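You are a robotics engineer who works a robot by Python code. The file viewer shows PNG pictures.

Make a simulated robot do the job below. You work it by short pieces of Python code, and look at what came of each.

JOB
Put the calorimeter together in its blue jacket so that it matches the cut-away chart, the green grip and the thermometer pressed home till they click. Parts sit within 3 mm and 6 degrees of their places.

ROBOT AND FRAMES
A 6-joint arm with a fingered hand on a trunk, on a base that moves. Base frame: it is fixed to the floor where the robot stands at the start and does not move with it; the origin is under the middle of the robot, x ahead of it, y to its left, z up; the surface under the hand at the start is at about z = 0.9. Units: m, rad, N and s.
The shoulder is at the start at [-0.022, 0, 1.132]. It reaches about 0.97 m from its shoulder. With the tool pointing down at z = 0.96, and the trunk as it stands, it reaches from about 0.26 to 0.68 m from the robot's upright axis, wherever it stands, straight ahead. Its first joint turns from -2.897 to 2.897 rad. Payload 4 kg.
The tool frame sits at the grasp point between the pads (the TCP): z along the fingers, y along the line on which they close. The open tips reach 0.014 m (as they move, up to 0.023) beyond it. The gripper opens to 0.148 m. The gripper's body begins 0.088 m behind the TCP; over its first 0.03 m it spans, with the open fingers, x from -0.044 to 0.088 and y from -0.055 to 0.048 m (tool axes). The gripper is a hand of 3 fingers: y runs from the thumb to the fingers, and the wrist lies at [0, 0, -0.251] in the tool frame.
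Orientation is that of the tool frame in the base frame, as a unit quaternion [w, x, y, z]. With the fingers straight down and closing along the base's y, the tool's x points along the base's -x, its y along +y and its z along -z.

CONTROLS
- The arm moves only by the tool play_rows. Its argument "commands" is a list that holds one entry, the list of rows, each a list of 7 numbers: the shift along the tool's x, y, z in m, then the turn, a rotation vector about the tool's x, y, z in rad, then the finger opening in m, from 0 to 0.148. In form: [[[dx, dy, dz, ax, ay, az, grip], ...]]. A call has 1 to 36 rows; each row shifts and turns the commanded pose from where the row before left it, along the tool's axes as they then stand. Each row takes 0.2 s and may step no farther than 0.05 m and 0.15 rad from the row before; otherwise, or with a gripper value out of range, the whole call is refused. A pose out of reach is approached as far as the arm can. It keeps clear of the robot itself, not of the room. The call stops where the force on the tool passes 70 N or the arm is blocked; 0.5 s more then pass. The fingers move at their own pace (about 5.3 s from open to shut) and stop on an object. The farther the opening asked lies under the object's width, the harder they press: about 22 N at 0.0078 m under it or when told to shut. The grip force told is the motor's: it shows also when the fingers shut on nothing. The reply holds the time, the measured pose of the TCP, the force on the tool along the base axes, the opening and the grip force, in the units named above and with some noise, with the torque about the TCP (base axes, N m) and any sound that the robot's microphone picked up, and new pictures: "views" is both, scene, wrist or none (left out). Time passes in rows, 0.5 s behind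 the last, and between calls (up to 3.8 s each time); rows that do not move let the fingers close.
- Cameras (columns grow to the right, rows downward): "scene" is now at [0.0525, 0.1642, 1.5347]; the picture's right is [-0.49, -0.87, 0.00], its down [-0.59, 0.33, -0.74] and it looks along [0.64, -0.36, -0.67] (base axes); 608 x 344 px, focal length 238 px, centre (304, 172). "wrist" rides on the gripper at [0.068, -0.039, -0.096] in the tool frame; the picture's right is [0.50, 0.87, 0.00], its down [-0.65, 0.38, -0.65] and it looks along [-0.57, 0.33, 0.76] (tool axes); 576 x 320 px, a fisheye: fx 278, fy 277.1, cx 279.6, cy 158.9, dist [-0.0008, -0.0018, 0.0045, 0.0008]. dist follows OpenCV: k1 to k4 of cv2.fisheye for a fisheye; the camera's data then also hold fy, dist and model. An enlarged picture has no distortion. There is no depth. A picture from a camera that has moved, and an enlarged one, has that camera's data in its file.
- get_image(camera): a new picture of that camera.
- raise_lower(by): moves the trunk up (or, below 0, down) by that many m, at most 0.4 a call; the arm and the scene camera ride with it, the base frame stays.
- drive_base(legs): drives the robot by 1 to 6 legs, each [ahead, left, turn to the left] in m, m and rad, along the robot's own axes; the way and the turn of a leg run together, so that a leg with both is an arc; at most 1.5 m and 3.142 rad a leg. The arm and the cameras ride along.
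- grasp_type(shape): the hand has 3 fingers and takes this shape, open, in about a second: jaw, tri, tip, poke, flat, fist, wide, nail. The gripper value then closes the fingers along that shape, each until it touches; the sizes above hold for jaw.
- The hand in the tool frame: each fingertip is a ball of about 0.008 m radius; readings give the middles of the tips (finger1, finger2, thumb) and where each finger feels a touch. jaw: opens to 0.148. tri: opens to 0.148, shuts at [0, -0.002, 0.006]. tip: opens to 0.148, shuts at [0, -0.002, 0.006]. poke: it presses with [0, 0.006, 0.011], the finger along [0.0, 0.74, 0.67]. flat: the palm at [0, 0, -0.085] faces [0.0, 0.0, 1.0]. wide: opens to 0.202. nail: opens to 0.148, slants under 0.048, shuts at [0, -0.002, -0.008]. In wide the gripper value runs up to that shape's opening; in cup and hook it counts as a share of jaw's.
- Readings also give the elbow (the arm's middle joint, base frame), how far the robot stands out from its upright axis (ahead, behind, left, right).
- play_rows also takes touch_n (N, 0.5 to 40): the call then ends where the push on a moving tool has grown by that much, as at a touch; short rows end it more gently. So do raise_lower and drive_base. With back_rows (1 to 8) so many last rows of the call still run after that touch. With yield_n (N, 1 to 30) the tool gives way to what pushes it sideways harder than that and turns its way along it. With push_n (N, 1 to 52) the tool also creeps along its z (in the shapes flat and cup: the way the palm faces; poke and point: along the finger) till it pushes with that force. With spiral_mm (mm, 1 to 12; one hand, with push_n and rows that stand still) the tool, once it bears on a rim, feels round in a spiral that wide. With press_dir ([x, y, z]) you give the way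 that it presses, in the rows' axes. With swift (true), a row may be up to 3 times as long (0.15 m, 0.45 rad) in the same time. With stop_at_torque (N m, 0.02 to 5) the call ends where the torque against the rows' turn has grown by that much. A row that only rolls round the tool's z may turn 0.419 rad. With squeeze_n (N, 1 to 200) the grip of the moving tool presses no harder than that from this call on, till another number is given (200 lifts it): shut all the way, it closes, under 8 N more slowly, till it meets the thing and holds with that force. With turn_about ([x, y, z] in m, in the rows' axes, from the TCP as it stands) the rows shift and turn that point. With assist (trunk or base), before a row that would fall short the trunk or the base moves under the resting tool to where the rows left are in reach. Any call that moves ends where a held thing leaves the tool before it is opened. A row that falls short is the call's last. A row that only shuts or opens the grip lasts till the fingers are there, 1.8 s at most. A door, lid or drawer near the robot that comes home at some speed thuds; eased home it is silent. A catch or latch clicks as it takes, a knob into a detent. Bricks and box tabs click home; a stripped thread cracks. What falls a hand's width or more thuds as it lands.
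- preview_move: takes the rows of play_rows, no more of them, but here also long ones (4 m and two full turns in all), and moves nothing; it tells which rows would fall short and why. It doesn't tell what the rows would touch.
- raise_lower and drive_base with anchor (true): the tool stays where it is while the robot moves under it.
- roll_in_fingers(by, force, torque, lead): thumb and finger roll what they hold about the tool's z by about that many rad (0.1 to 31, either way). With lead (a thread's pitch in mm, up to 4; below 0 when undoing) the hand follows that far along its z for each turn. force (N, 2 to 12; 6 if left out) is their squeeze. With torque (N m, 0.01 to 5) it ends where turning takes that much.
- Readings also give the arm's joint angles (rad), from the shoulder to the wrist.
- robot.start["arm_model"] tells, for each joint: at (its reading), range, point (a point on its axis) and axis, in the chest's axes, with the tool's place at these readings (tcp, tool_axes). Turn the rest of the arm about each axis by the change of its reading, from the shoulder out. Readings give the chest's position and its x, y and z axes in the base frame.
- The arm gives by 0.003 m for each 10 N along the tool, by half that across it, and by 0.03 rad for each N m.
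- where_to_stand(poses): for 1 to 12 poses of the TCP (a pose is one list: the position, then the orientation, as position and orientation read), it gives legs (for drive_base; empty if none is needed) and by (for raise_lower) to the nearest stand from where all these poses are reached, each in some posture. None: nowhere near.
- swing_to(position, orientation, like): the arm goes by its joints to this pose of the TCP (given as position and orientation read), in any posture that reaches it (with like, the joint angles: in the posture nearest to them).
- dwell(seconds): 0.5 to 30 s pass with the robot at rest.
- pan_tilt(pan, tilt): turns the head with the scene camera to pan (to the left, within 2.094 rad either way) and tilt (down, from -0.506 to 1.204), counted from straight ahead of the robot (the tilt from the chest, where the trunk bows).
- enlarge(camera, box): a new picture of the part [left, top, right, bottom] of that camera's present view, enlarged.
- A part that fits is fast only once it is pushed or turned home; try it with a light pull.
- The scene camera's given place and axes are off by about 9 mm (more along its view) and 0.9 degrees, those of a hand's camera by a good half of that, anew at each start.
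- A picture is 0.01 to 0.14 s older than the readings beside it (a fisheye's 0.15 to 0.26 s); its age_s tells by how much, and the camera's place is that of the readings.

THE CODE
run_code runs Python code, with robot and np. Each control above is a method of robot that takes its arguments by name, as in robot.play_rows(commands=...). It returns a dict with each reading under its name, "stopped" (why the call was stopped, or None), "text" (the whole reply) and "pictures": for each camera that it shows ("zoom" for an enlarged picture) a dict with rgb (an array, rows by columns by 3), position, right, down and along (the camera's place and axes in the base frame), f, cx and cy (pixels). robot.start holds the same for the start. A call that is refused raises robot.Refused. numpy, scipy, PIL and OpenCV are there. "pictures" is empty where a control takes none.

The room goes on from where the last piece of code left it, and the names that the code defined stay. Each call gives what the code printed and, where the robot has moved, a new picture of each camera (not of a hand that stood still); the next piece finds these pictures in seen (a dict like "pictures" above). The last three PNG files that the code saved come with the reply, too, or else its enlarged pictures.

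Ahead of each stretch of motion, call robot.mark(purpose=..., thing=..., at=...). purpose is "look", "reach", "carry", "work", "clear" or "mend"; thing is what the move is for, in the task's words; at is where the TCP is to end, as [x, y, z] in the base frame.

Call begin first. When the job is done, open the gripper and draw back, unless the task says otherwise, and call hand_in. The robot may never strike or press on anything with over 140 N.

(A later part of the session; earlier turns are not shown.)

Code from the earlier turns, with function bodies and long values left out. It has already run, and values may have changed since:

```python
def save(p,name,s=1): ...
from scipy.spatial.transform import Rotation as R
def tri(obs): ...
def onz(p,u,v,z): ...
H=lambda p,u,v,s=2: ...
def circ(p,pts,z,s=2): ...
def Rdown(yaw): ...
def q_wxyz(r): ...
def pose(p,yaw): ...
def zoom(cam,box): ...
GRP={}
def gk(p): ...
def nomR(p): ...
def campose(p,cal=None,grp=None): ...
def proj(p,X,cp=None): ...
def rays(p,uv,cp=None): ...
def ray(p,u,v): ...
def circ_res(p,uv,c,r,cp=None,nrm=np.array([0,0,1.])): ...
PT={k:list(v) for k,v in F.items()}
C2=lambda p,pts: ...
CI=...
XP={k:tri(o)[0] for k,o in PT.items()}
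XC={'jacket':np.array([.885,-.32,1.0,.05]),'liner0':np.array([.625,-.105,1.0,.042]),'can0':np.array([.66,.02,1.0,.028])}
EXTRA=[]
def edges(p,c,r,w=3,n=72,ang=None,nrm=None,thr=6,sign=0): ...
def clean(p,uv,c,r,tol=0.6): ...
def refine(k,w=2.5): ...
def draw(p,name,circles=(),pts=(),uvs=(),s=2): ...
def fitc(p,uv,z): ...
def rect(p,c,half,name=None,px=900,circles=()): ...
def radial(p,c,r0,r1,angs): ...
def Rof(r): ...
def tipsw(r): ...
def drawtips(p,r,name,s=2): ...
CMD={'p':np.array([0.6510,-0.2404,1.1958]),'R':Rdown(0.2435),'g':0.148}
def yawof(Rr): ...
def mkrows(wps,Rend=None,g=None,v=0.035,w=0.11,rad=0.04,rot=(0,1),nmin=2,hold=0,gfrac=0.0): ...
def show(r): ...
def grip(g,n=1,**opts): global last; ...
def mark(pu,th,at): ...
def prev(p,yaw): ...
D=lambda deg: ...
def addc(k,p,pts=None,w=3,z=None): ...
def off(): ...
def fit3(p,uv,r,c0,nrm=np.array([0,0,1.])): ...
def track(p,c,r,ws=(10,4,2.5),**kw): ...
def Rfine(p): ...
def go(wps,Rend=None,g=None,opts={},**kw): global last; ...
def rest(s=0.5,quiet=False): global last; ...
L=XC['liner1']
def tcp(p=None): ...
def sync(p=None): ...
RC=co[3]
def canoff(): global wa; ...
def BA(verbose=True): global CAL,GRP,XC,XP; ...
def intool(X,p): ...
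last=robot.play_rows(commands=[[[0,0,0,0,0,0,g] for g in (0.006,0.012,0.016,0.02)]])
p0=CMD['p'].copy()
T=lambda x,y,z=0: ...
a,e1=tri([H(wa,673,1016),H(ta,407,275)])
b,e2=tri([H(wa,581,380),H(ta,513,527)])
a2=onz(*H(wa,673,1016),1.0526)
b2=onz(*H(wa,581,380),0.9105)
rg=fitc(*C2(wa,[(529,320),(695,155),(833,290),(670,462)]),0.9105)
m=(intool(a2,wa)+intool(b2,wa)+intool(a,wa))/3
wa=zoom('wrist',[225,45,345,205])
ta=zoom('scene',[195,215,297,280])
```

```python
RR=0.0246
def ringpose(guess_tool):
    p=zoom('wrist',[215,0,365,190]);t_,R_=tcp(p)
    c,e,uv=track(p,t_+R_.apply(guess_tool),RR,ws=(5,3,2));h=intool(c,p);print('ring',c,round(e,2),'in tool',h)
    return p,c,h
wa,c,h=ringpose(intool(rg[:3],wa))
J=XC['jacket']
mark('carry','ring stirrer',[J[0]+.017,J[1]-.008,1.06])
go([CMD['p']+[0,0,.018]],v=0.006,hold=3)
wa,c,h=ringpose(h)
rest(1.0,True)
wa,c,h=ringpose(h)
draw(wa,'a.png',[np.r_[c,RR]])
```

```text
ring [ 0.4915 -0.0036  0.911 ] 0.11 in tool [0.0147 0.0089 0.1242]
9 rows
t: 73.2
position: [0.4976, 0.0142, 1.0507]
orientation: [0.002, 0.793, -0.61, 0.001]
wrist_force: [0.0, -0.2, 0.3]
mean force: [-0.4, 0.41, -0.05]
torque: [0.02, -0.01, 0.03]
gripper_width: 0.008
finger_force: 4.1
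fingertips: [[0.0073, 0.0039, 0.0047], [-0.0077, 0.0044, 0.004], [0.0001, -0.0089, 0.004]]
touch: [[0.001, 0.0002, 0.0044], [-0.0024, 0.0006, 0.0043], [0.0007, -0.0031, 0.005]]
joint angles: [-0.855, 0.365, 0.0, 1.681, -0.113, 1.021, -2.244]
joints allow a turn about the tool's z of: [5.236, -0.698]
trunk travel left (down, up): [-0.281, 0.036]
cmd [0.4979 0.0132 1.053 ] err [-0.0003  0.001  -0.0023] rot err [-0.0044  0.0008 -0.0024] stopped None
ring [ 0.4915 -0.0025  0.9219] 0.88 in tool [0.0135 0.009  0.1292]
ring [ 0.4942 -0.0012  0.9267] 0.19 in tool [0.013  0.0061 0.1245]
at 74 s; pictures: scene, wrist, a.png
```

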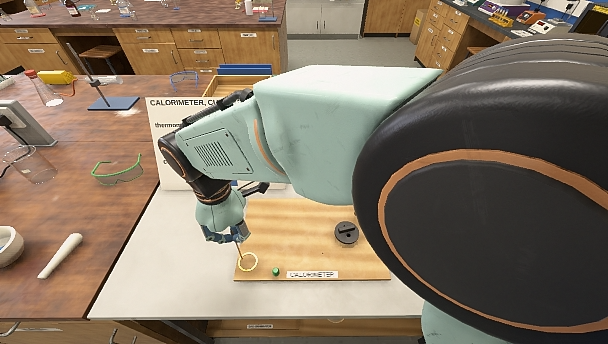

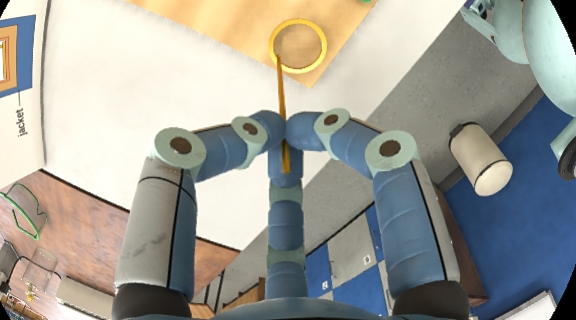

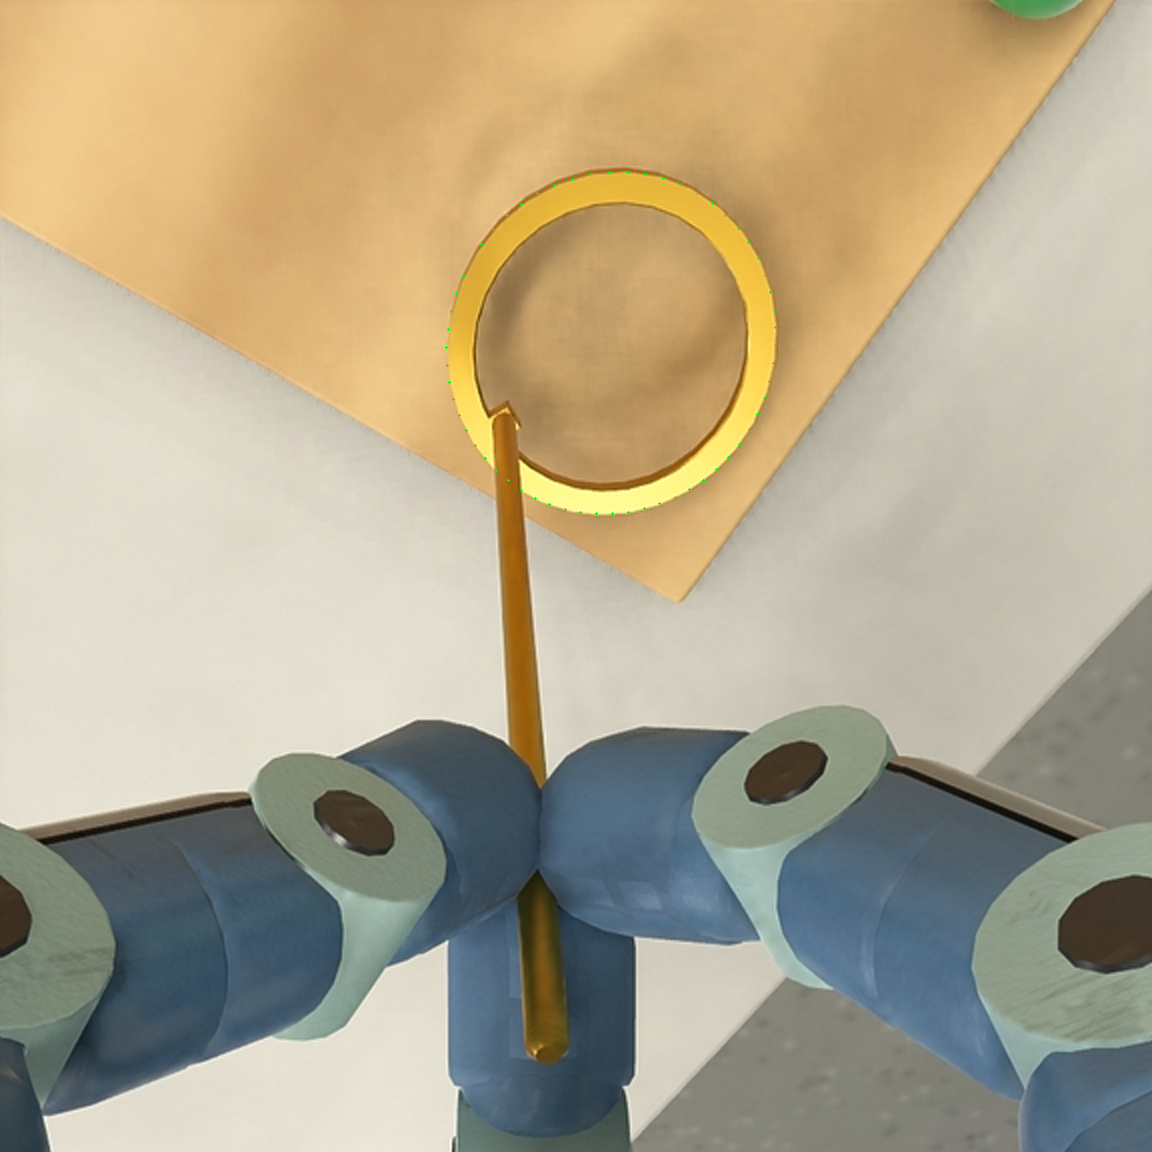

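```python
Rt=D(-12);A=np.array([J[0],J[1],1.026])
tg=A+[0,0,.0025+.011]-Rt.apply(h*[.85,.85,1]);print(tg)
go([CMD['p']+[0,0,0.025],[0.77,-0.15,1.165],tg],Rt,v=0.019,rad=[.025,.10],rot=(.05,.95),hold=2)
rest(0.5,True)
wa=zoom('wrist',[205,0,385,190]);ta=zoom('scene',[335,110,455,180])
draw(wa,'a.png',[np.r_[A,RC],J]);draw(ta,'b.png',[np.r_[A,RC],J]);print(tcp(wa)[0])
```

```text
[ 0.9046 -0.3395  1.164 ]
35 rows
t: 81.5
position: [0.9047, -0.3375, 1.1637]
orientation: [0.003, 0.104, 0.995, -0.001]
wrist_force: [0.5, -0.3, -0.8]
mean force: [-0.06, 0.17, 0.07]
torque: [-0.03, 0.01, 0.01]
gripper_width: 0.0083
finger_force: 3.9
fingertips: [[0.0073, 0.0039, 0.0047], [-0.0077, 0.0044, 0.004], [0.0001, -0.0089, 0.004]]
touch: [[0.0009, -0.0001, 0.005], [-0.002, 0.0005, 0.0039], [0.0005, -0.0028, 0.0044]]
joint angles: [0.108, 0.822, 0.0, 0.456, 0.009, 1.733, -1.227]
joints allow a turn about the tool's z of: [4.189, -1.745]
trunk travel left (down, up): [-0.281, 0.036]
cmd [ 0.9046 -0.3395  1.164 ] err [ 0.0001  0.002  -0.0003] rot err [-0.0026 -0.0058  0.0012] stopped None
[ 0.9035 -0.3391  1.165 ]
at 82 s; pictures: scene, wrist, a.png, b.png
```

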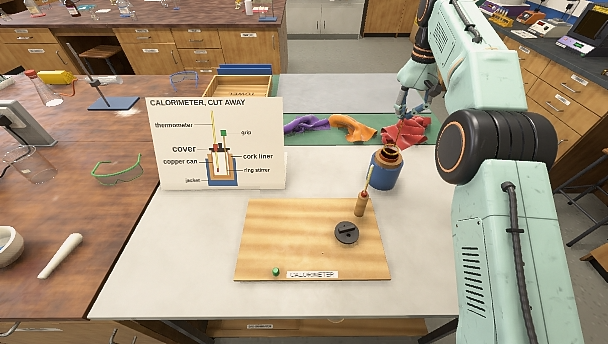

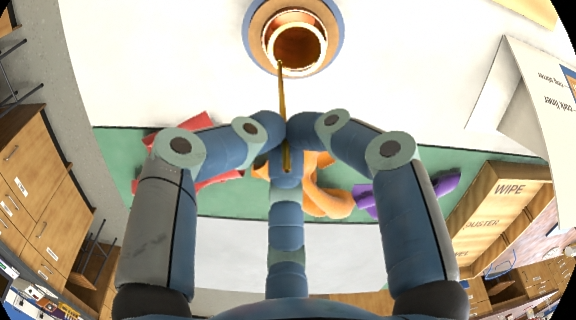

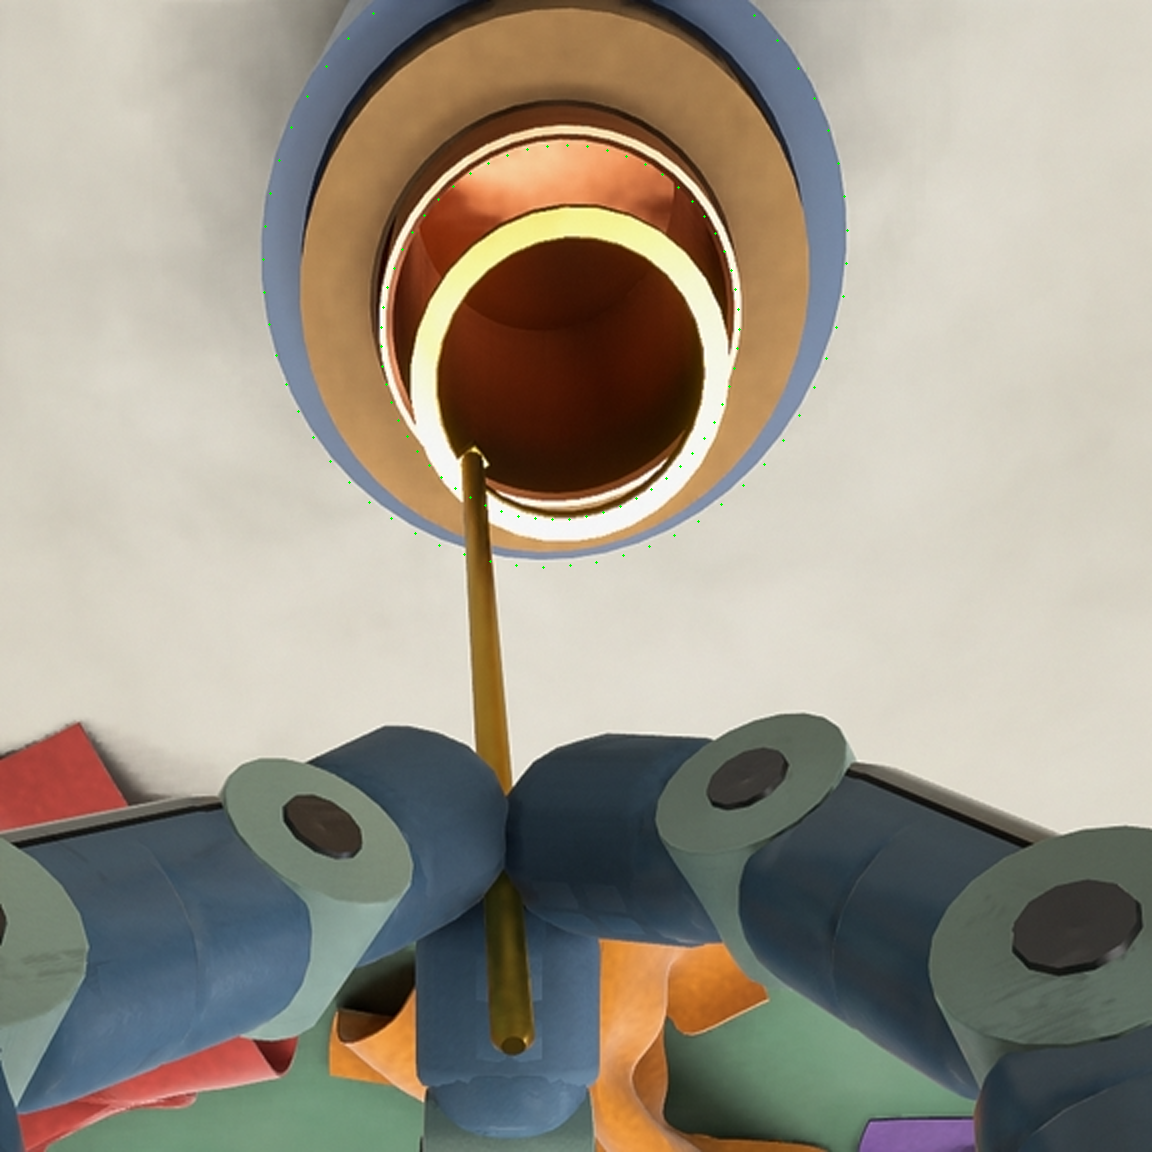

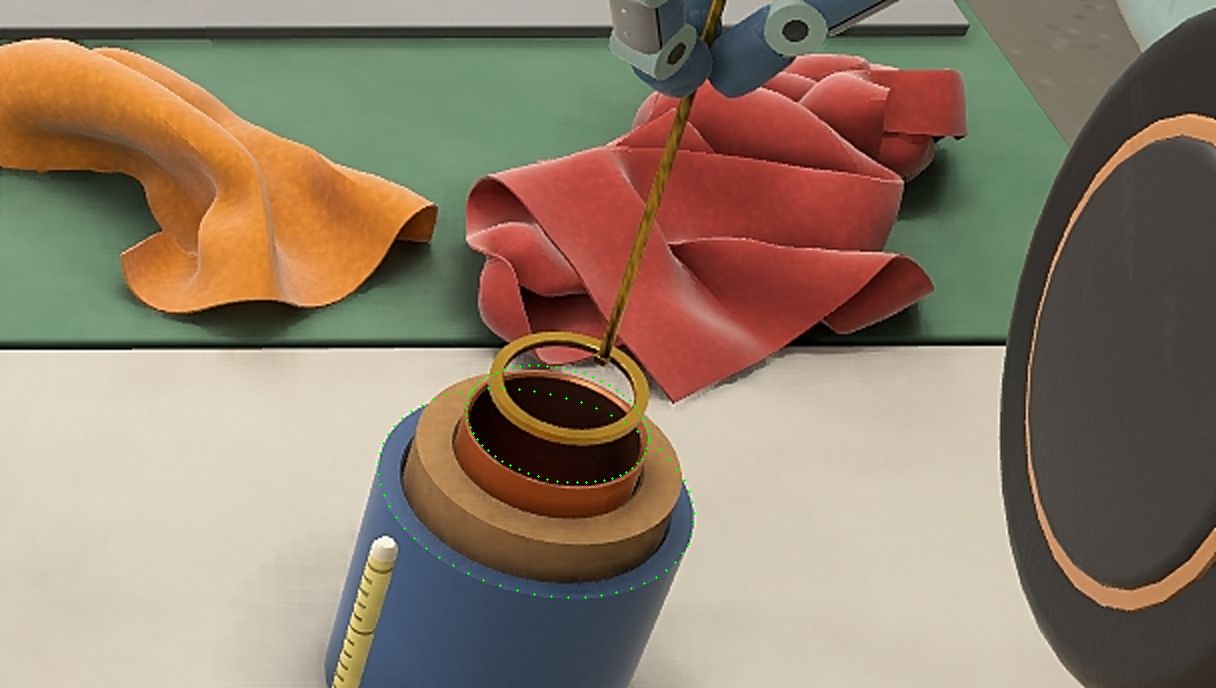

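```python
uv=edges(wa,fitc(*C2(wa,[(411,380),(578,205),(730,365),(565,541)]),1.04)[:3],RR,2.5);cr,e=fit3(wa,uv,RR,[.9,-.33,1.04]);print('ring',cr,e,intool(cr,wa),fitc(wa,uv,1.0402))
cl,e,uvl=track(wa,[J[0]-.002,J[1]-.001,1.013],L[3],ws=(6,4,2.5));print('liner',cl,e)
cj,e,uvj=track(wa,J[:3]-[.002,0,0],J[3],ws=(4,2.5));print('jacket',cj,e)
cc=fitc(*C2(wa,[(378,315),(567,124),(741,305),(560,506),(432,185),(690,175)]),cl[2]+.012);print('can',cc)
print('scene ring',fitc(*C2(ta,[(490,372),(555,332),(649,395),(585,439)]),1.0402),'can',fitc(*C2(ta,[(464,415),(540,369),(647,440),(575,488)]),1.025))
print('scene liner',track(ta,cl,L[3],ws=(3,2),ang=np.arange(70,270,3))[:2])
```

```text
ring [ 0.8954 -0.3308  1.0413] 0.35690065953364997 [0.0107 0.0068 0.1236] [ 0.8957 -0.3306  1.0402  0.0247]
liner [ 0.8935 -0.3332  1.0127] 0.07040489065999371
jacket [ 0.8937 -0.3328  0.9965] 0.0948311249599035
can [ 0.8928 -0.3329  1.0247  0.0291]
scene ring [ 0.8959 -0.3323  1.0402  0.0248] can [ 0.8938 -0.3317  1.025   0.0289]
scene liner (array([ 0.8933, -0.3322,  1.0136]), np.float64(0.06676367566318238))
at 82 s; pictures: none, as the robot has not moved
```

```python
wS2=wa;CI['linerS']=[(wa,uvl)];XC['linerS']=np.r_[cl,L[3]];CI['jacket'].append((wa,uvj))
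p0=CMD['p'].copy()
go([p0+[-.0025,-.0016,-.005],p0+[-.0022,-.0018,-.1025]],v=0.005,rad=.002,opts=dict(touch_n=2),hold=2)
wa=zoom('wrist',[195,0,395,200]);ta=zoom('scene',[335,110,455,180])
draw(wa,'a.png');draw(ta,'b.png');print(tcp(wa)[0])
```

```text
25 rows
t: 87.2
position: [0.9014, -0.3405, 1.0619]
orientation: [0.003, 0.104, 0.995, -0.001]
wrist_force: [1.0, 0.3, 1.2]
mean force: [0.68, -0.75, 1.51]
torque: [0.0, 0.04, 0.0]
gripper_width: 0.0069
finger_force: 4.0
fingertips: [[0.0055, 0.0031, 0.0042], [-0.0077, 0.0044, 0.004], [-0.0007, -0.0097, 0.0051]]
touch: [[-0.0001, -0.0001, 0.0039], [-0.0015, -0.0003, 0.0049], [-0.0004, -0.0029, 0.0048]]
joint angles: [0.106, 0.744, 0.0, 0.906, 0.009, 1.361, -1.229]
joints allow a turn about the tool's z of: [4.189, -1.745]
trunk travel left (down, up): [-0.281, 0.036]
cmd [ 0.9024 -0.3413  1.0615] err [-0.001   0.0008  0.0004] rot err [-0.0026 -0.0058  0.0012] stopped None
[ 0.9003 -0.3398  1.0621]
at 87 s; pictures: scene, wrist, a.png, b.png
```

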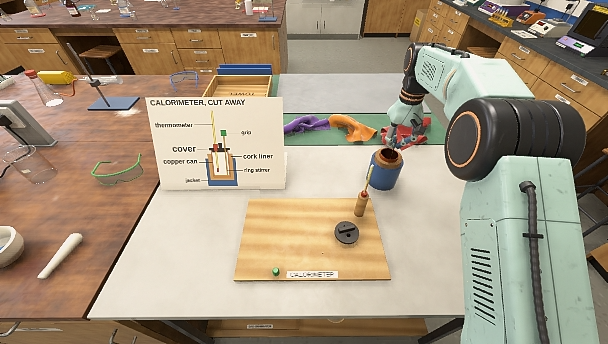

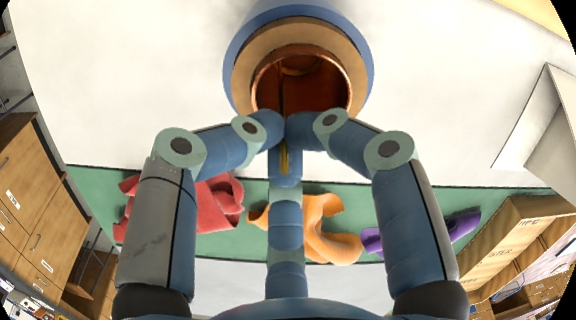

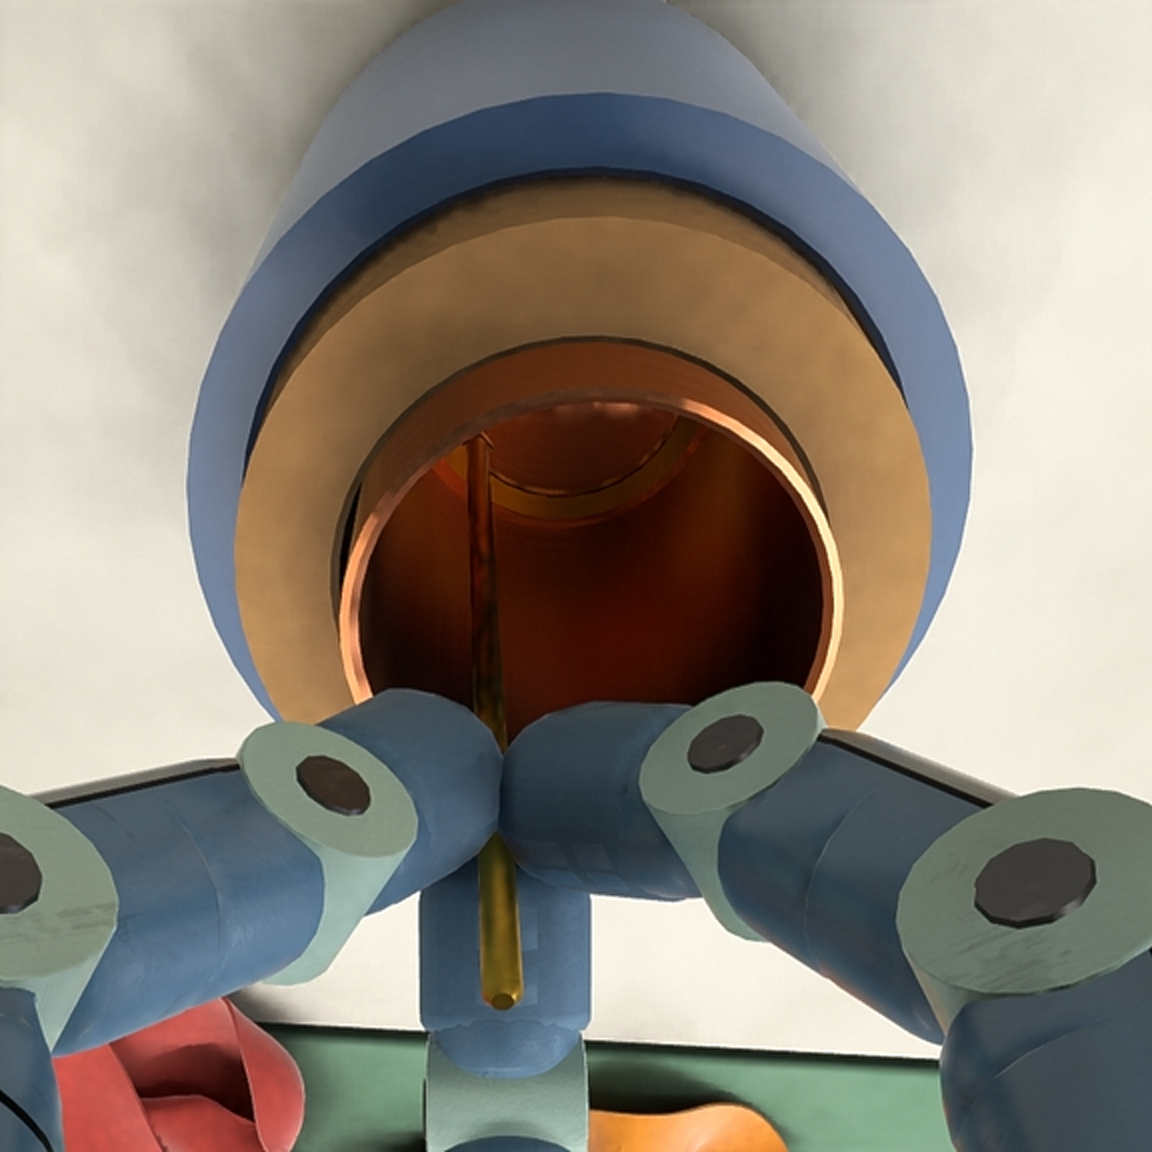

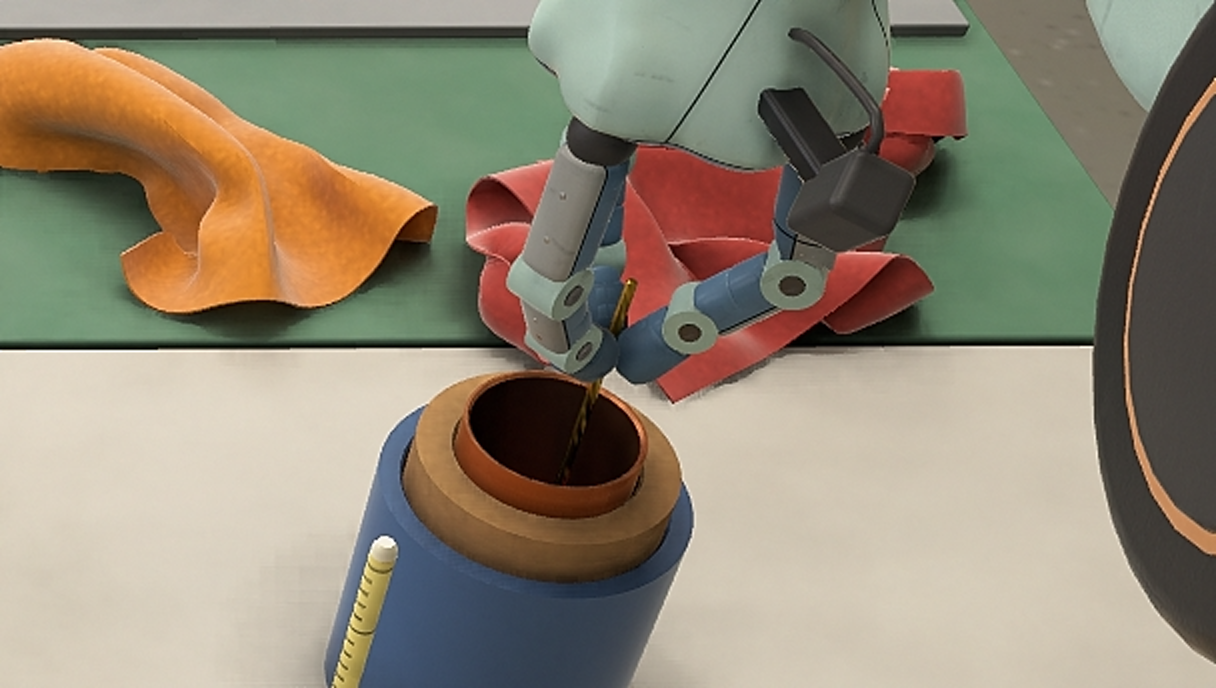

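```python
p0=CMD['p'].copy();u=np.array([np.cos(-.72),np.sin(-.72),0])
mark('clear','ring stirrer',p0+u*.006+[0,0,.045])
go([p0+u*.006+[0,0,.0005]],g=0.04,v=0.003,hold=2)
assert last['gripper_width']>0.025
go([p0+u*.006+[0,0,.045]],g=0.088,v=0.012,hold=3)
wR=zoom('wrist',[225,0,385,160]);tR=zoom('scene',[345,120,447,178])
draw(wR,'a.png');draw(tR,'b.png');print(tcp(wR)[0])
```

```text
7 rows
t: 89.8
position: [0.9071, -0.3438, 1.0624]
orientation: [0.003, 0.104, 0.995, -0.001]
wrist_force: [0.4, -0.2, 0.2]
mean force: [0.12, -0.09, -0.04]
torque: [0.0, 0.0, 0.01]
gripper_width: 0.0395
finger_force: 0.1
fingertips: [[0.0237, 0.0133, 0.0057], [-0.0235, 0.0145, 0.0064], [-0.0002, -0.0281, 0.0059]]
joint angles: [0.117, 0.764, 0.0, 0.862, 0.009, 1.384, -1.237]
joints allow a turn about the tool's z of: [4.189, -1.745]
trunk travel left (down, up): [-0.281, 0.036]
cmd [ 0.9069 -0.3452  1.062 ] err [0.0002 0.0014 0.0004] rot err [-0.0026 -0.0058  0.0012] stopped None
9 rows
t: 91.6
position: [0.908, -0.3439, 1.105]
orientation: [0.003, 0.104, 0.995, -0.001]
wrist_force: [1.2, -0.6, 0.0]
mean force: [0.0, 0.07, 0.08]
torque: [0.02, -0.03, -0.04]
gripper_width: 0.0873
finger_force: 0.0
fingertips: [[0.0446, 0.0259, 0.0056], [-0.045, 0.0263, 0.0064], [0.0003, -0.0521, 0.0055]]
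joint angles: [0.117, 0.764, 0.0, 0.738, 0.009, 1.508, -1.237]
joints allow a turn about the tool's z of: [4.189, -1.745]
trunk travel left (down, up): [-0.281, 0.036]
cmd [ 0.9069 -0.3452  1.1065] err [ 0.0011  0.0013 -0.0015] rot err [-0.0026 -0.0058  0.0012] stopped None
[ 0.9059 -0.3453  1.1066]
at 92 s; pictures: scene, wrist, a.png, b.png
```

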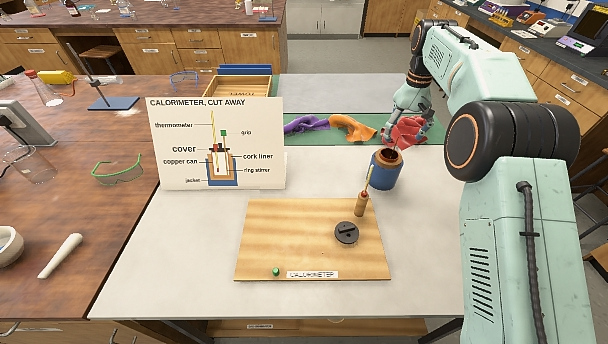

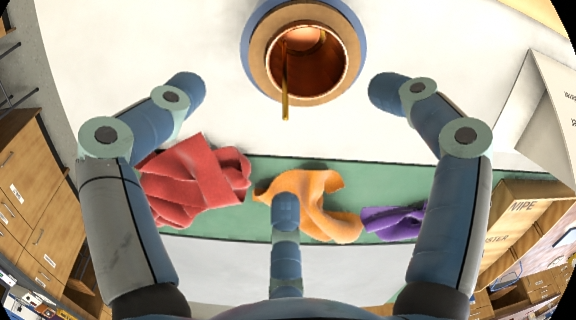

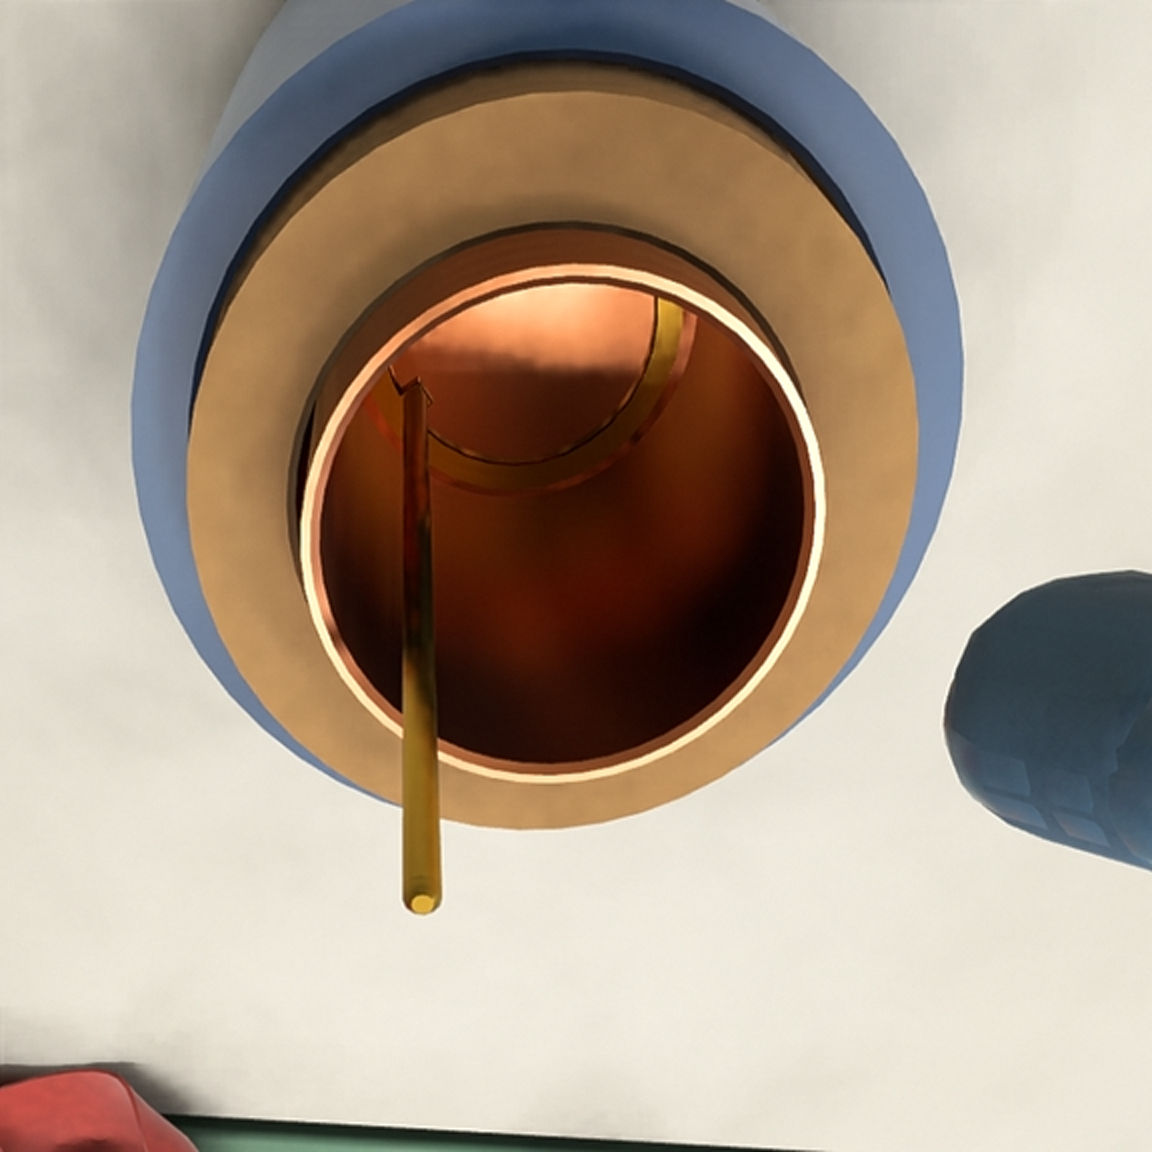

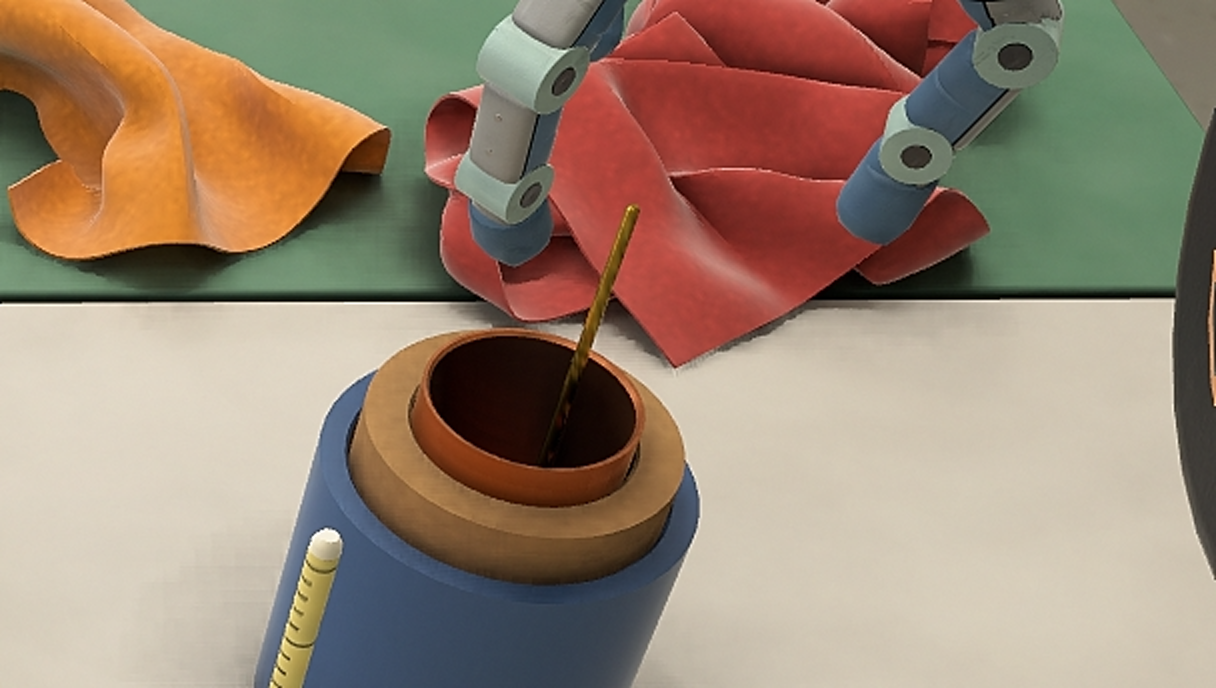

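```python
XC['jacket2']=np.r_[cj,J[3]];CI['jacket2']=[CI['jacket'].pop()]
for p,ang in ((wR,np.arange(60,330,3)),(tR,np.arange(80,260,3))):
    c,e,uv=track(p,cj,J[3],ws=(4,2),ang=ang);CI['jacket2'].append((p,uv));print(c,e)
for p,ang in ((wR,np.arange(0,360,4)),(tR,np.arange(50,290,3))):
    c,e,uv=track(p,cl,L[3],ws=(4,2),ang=ang);CI['linerS'].append((p,clean(p,uv,c,L[3])));print(c,e)
cc=fitc(*C2(wR,[(300,545),(575,264),(827,505),(548,782)]),1.025)
uv=edges(wR,cc[:3],cc[3],2,sign=-1);XC['canS']=cc;CI['canS']=[(wR,clean(wR,uv,cc[:3],cc[3]))]
uv=edges(wS2,np.array([.8928,-.3329,1.0247]),.0289,2,sign=-1);CI['canS'].append((wS2,clean(wS2,uv,cc[:3],cc[3])))
CI['canS'].append(C2(tR,[(423,383),(510,327),(645,413),(560,469.5)]))
PT['rodS']=[H(wR,422.5,903.5),H(tR,633.5,207)];PT['rodSb']=[H(wR,415,396)];XP['rodSb']=np.array([.906,-.346,.938])
EXTRA.append(lambda cal,grp,xp,xc:(xp['rodS']-xp['rodSb']-[0,0,xp['rodtip'][2]-xc['ring0'][2]])/0.0003)
BA(['rodS','rodSb','canS','linerS','jacket','jacket2','cover0','smallhole','bighole'])
d=XP['rodS']-XC['canS'][:3];print(d,np.hypot(*d[:2]),np.degrees(np.arctan2(d[1],d[0])))
d=XP['smallhole']-XC['cover0'][:3];print(d,np.hypot(*d[:2]),np.degrees(np.arctan2(d[1],d[0])))
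print(GRP[gk(wR)],intool(XP['rodS'],wR))
```

```text
[ 0.8936 -0.3333  0.9968] 0.12634389804897111
[ 0.894  -0.332   0.9971] 0.12303184306353844
[ 0.8934 -0.3336  1.0129] 0.10651322678059265
[ 0.8941 -0.3324  1.0128] 0.06486644384187865
scene [-0.0047  0.0049 -0.0037  0.0012  0.0002  0.001 ] +- [0.001  0.001  0.0015 0.001  0.0013 0.0013]
wrist [-0.0026  0.0026 -0.0072 -0.0027 -0.0031 -0.0017] +- [0.0005 0.0008 0.0011 0.001  0.0012 0.0013]
grp rms 0.33
bighole [ 0.633  -0.2441  0.9232] +- [0.0005 0.0007 0.0011] 0.3
smallhole [ 0.6603 -0.2291  0.923 ] +- [0.0005 0.0006 0.0011] 0.2
rodS [ 0.9079 -0.3439  1.0803] +- [0.001  0.0006 0.0015] 0.4
rodSb [ 0.9077 -0.3441  0.9381] +- [0.0009 0.0006 0.0015] 0.47
jacket [ 0.8945 -0.3326  0.9972  0.051 ] +- [0.0008 0.0007 0.0011 0.0001] 0.21
cover0 [ 0.6436 -0.2382  0.9228  0.035 ] +- [0.0005 0.0006 0.001  0.0001] 0.13
linerS [ 0.8933 -0.3328  1.0133  0.0423] +- [0.0009 0.0006 0.0015 0.0001] 0.12
jacket2 [ 0.8935 -0.3325  0.9972  0.051 ] +- [0.0009 0.0006 0.0015 0.0001] 0.26
canS [ 0.8926 -0.3325  1.0257  0.029 ] +- [0.0009 0.0006 0.0015 0.0001] 0.17
[ 0.0153 -0.0115  0.0546] 0.01908564048053603 -36.91051469822684
[0.0167 0.0091 0.0002] 0.01907199567463964 28.58769156329849
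[ 0.0004  0.0001  0.0001 -0.0009  0.0003  0.0002] [-0.0014  0.0014  0.0264]
at 92 s; pictures: none, as the robot has not moved
```

```python
CV=XC['cover0'];CMD['p']=CMD['p']+[-.0005,.0005,0];CMD['R']=R.from_rotvec([-.002,-.003,.001])*CMD['R']
mark('reach','cover',[CV[0],CV[1],0.9255])
go([[0.83,-0.315,1.155],[CV[0],CV[1],1.155],[CV[0],CV[1],0.952]],D(11),0.088,v=0.026,rad=[.04,.07],hold=2)
wa=zoom('wrist',[205,25,365,185]);t_,R_=tcp(wa);print(t_,t_-CMD['p'],(R_*CMD['R'].inv()).as_rotvec())
c,e,uv=track(wa,CV,CV[3]);print(c,e,intool(c,wa))
draw(wa,'a.png',[CV],[XP['bighole'],XP['smallhole']],uvs=uv)
```

```text
23 rows
t: 96.3
position: [0.6438, -0.2384, 0.9526]
orientation: [0.002, -0.097, 0.995, -0.001]
wrist_force: [-0.5, -0.2, 0.0]
mean force: [0.34, 0.19, -0.11]
torque: [0.02, -0.01, 0.02]
gripper_width: 0.0873
finger_force: 0.1
fingertips: [[0.0446, 0.0259, 0.0056], [-0.045, 0.0263, 0.0064], [0.0003, -0.0521, 0.0055]]
joint angles: [-0.215, 0.325, 0.0, 2.037, -0.044, 0.654, -1.274]
joints allow a turn about the tool's z of: [4.189, -1.745]
trunk travel left (down, up): [-0.281, 0.036]
cmd [ 0.6436 -0.2382  0.952 ] err [ 0.0002 -0.0002  0.0006] rot err [-0.0016 -0.0042  0.0024] stopped None
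[ 0.6437 -0.2379  0.9533] [0.0001 0.0003 0.0013] [ 0.0027 -0.0051  0.0047]
[ 0.6438 -0.2366  0.9239] 0.19185379579269035 [-0.0002  0.0012  0.0294]
at 96 s; pictures: scene, wrist, a.png
```

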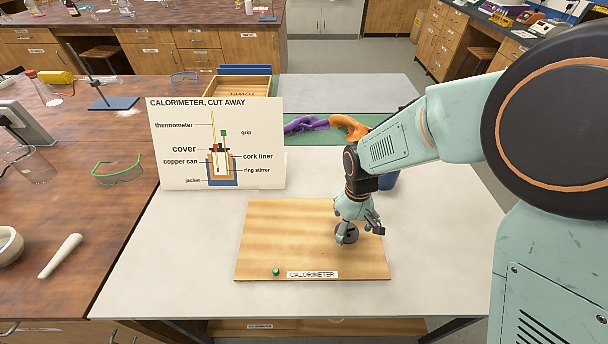

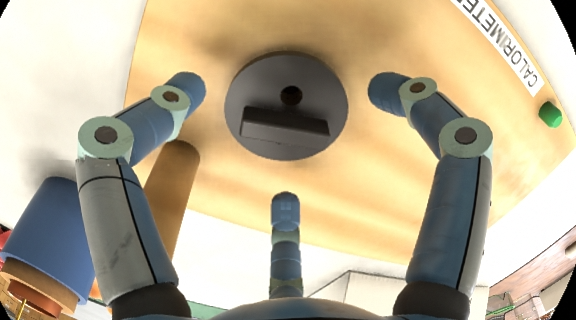

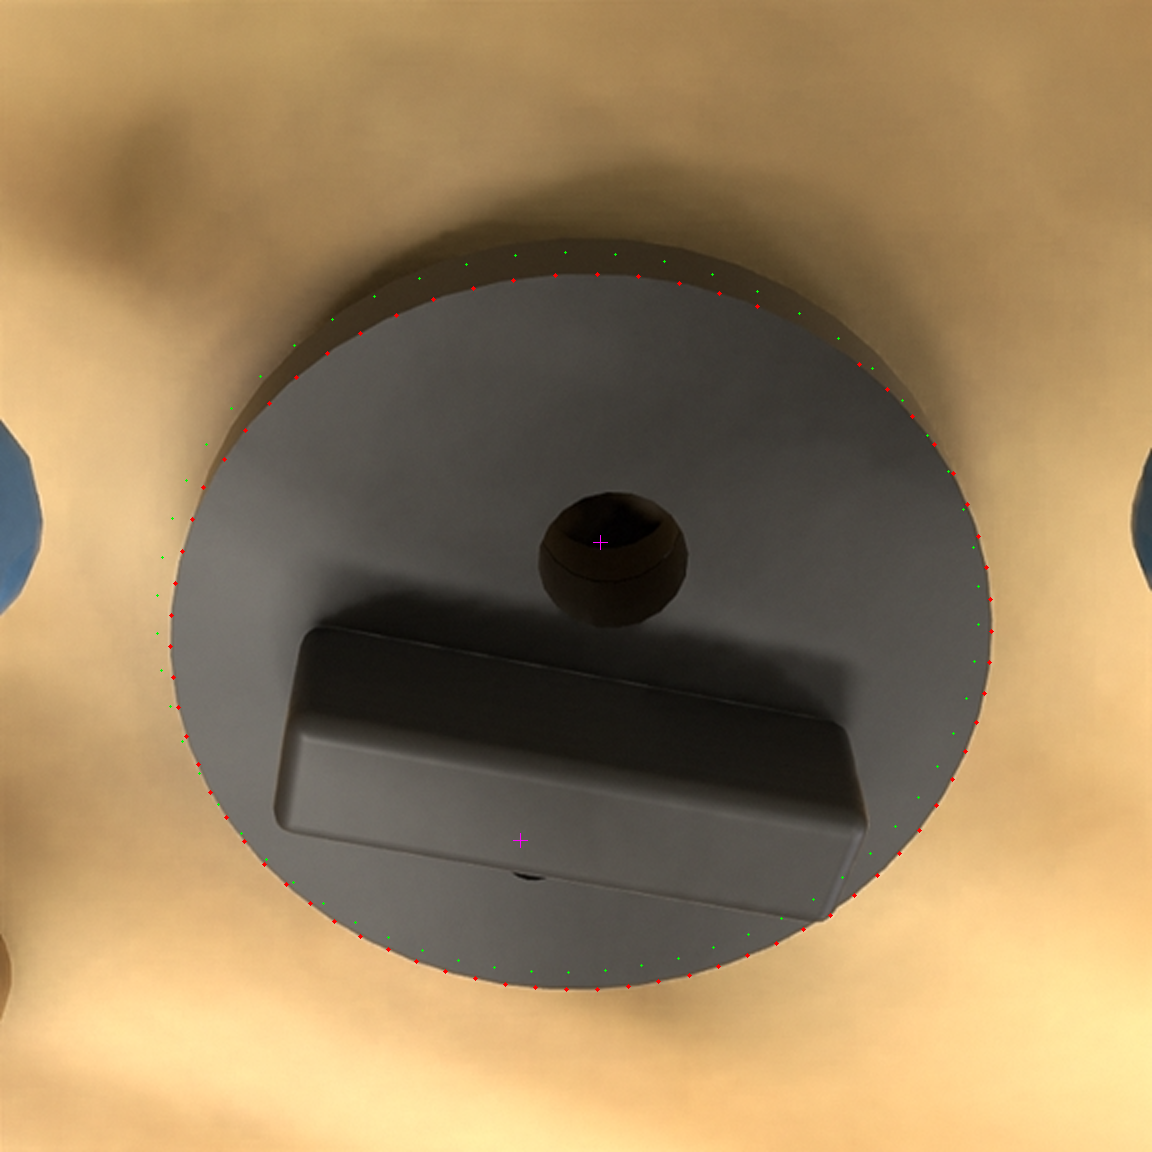

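```python
wC=wa;CI['cover0'].append((wC,clean(wC,uv,c,CV[3])))
bh=fitc(*C2(wC,[(539,560),(614,492),(689,558),(612,627)]),c[2]);bh=fitc(wC,edges(wC,bh[:3],bh[3],2,36,thr=2),c[2]);PT['bighole'].append((wC,*proj(wC,bh[:3])[0]))
d=c-bh[:3];print(bh,np.hypot(*d[:2]),np.degrees(np.arctan2(d[1],d[0])))
h=intool(c,wC)
go([CMD['p']+CMD['R'].apply([h[0]-.0002,h[1]-.0006,0])+[0,0,-(h[2]-.0026)]],v=0.005,g=0.082,opts=dict(touch_n=2.5))
grip(0.0,squeeze_n=10)
wa=zoom('wrist',[195,35,375,215]);t_,R_=tcp(wa);print(t_,t_-CMD['p'])
c,e,uv=track(wa,c,CV[3]);print(c,e,intool(c,wa))
ta=zoom('scene',[300,205,400,262])
draw(wa,'a.png',[],uvs=uv);draw(ta,'b.png')
```

```text
[ 0.6332 -0.2424  0.9239  0.0061] 0.012064385125176411 28.94870537650303
8 rows
t: 98.2
position: [0.6443, -0.2389, 0.9251]
orientation: [0.002, -0.097, 0.995, -0.001]
wrist_force: [-0.3, 0.7, 0.4]
torque: [0.02, -0.01, 0.03]
gripper_width: 0.0814
finger_force: 0.0
fingertips: [[0.042, 0.0234, 0.0059], [-0.0431, 0.0241, 0.0056], [-0.0005, -0.0486, 0.0061]]
joint angles: [-0.216, 0.38, 0.0, 2.046, -0.049, 0.59, -1.267]
joints allow a turn about the tool's z of: [4.189, -1.745]
trunk travel left (down, up): [-0.281, 0.036]
cmd [ 0.6439 -0.2375  0.9252] err [ 0.0004 -0.0014 -0.0001] rot err [-0.0016 -0.0042  0.0024] stopped None
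t: 99.5
position: [0.6442, -0.2389, 0.9251]
orientation: [0.002, -0.097, 0.995, -0.001]
wrist_force: [0.0, -0.1, 0.5]
mean force: [-0.23, -0.06, -0.06]
torque: [-0.03, 0.03, 0.0]
gripper_width: 0.065
finger_force: 9.9
fingertips: [[0.0349, 0.0203, 0.0061], [-0.0354, 0.0194, 0.0062], [-0.0003, -0.0405, 0.0069]]
touch: [[0.0302, 0.0172, 0.0062], [-0.0303, 0.0179, 0.0061], [-0.0005, -0.034, 0.0059]]
joint angles: [-0.216, 0.38, 0.0, 2.047, -0.049, 0.59, -1.267]
joints allow a turn about the tool's z of: [4.189, -1.745]
trunk travel left (down, up): [-0.281, 0.036]
cmd [ 0.6439 -0.2375  0.9252] err [ 0.0003 -0.0014 -0.0001] rot err [-0.0016 -0.0042  0.0024] stopped None
[ 0.6438 -0.2375  0.9261] [-0.0001  0.      0.0009]
[ 0.6436 -0.2369  0.923 ] 0.15208392198118237 [0.0001 0.0006 0.003 ]
at 100 s; pictures: scene, wrist, a.png, b.png
```

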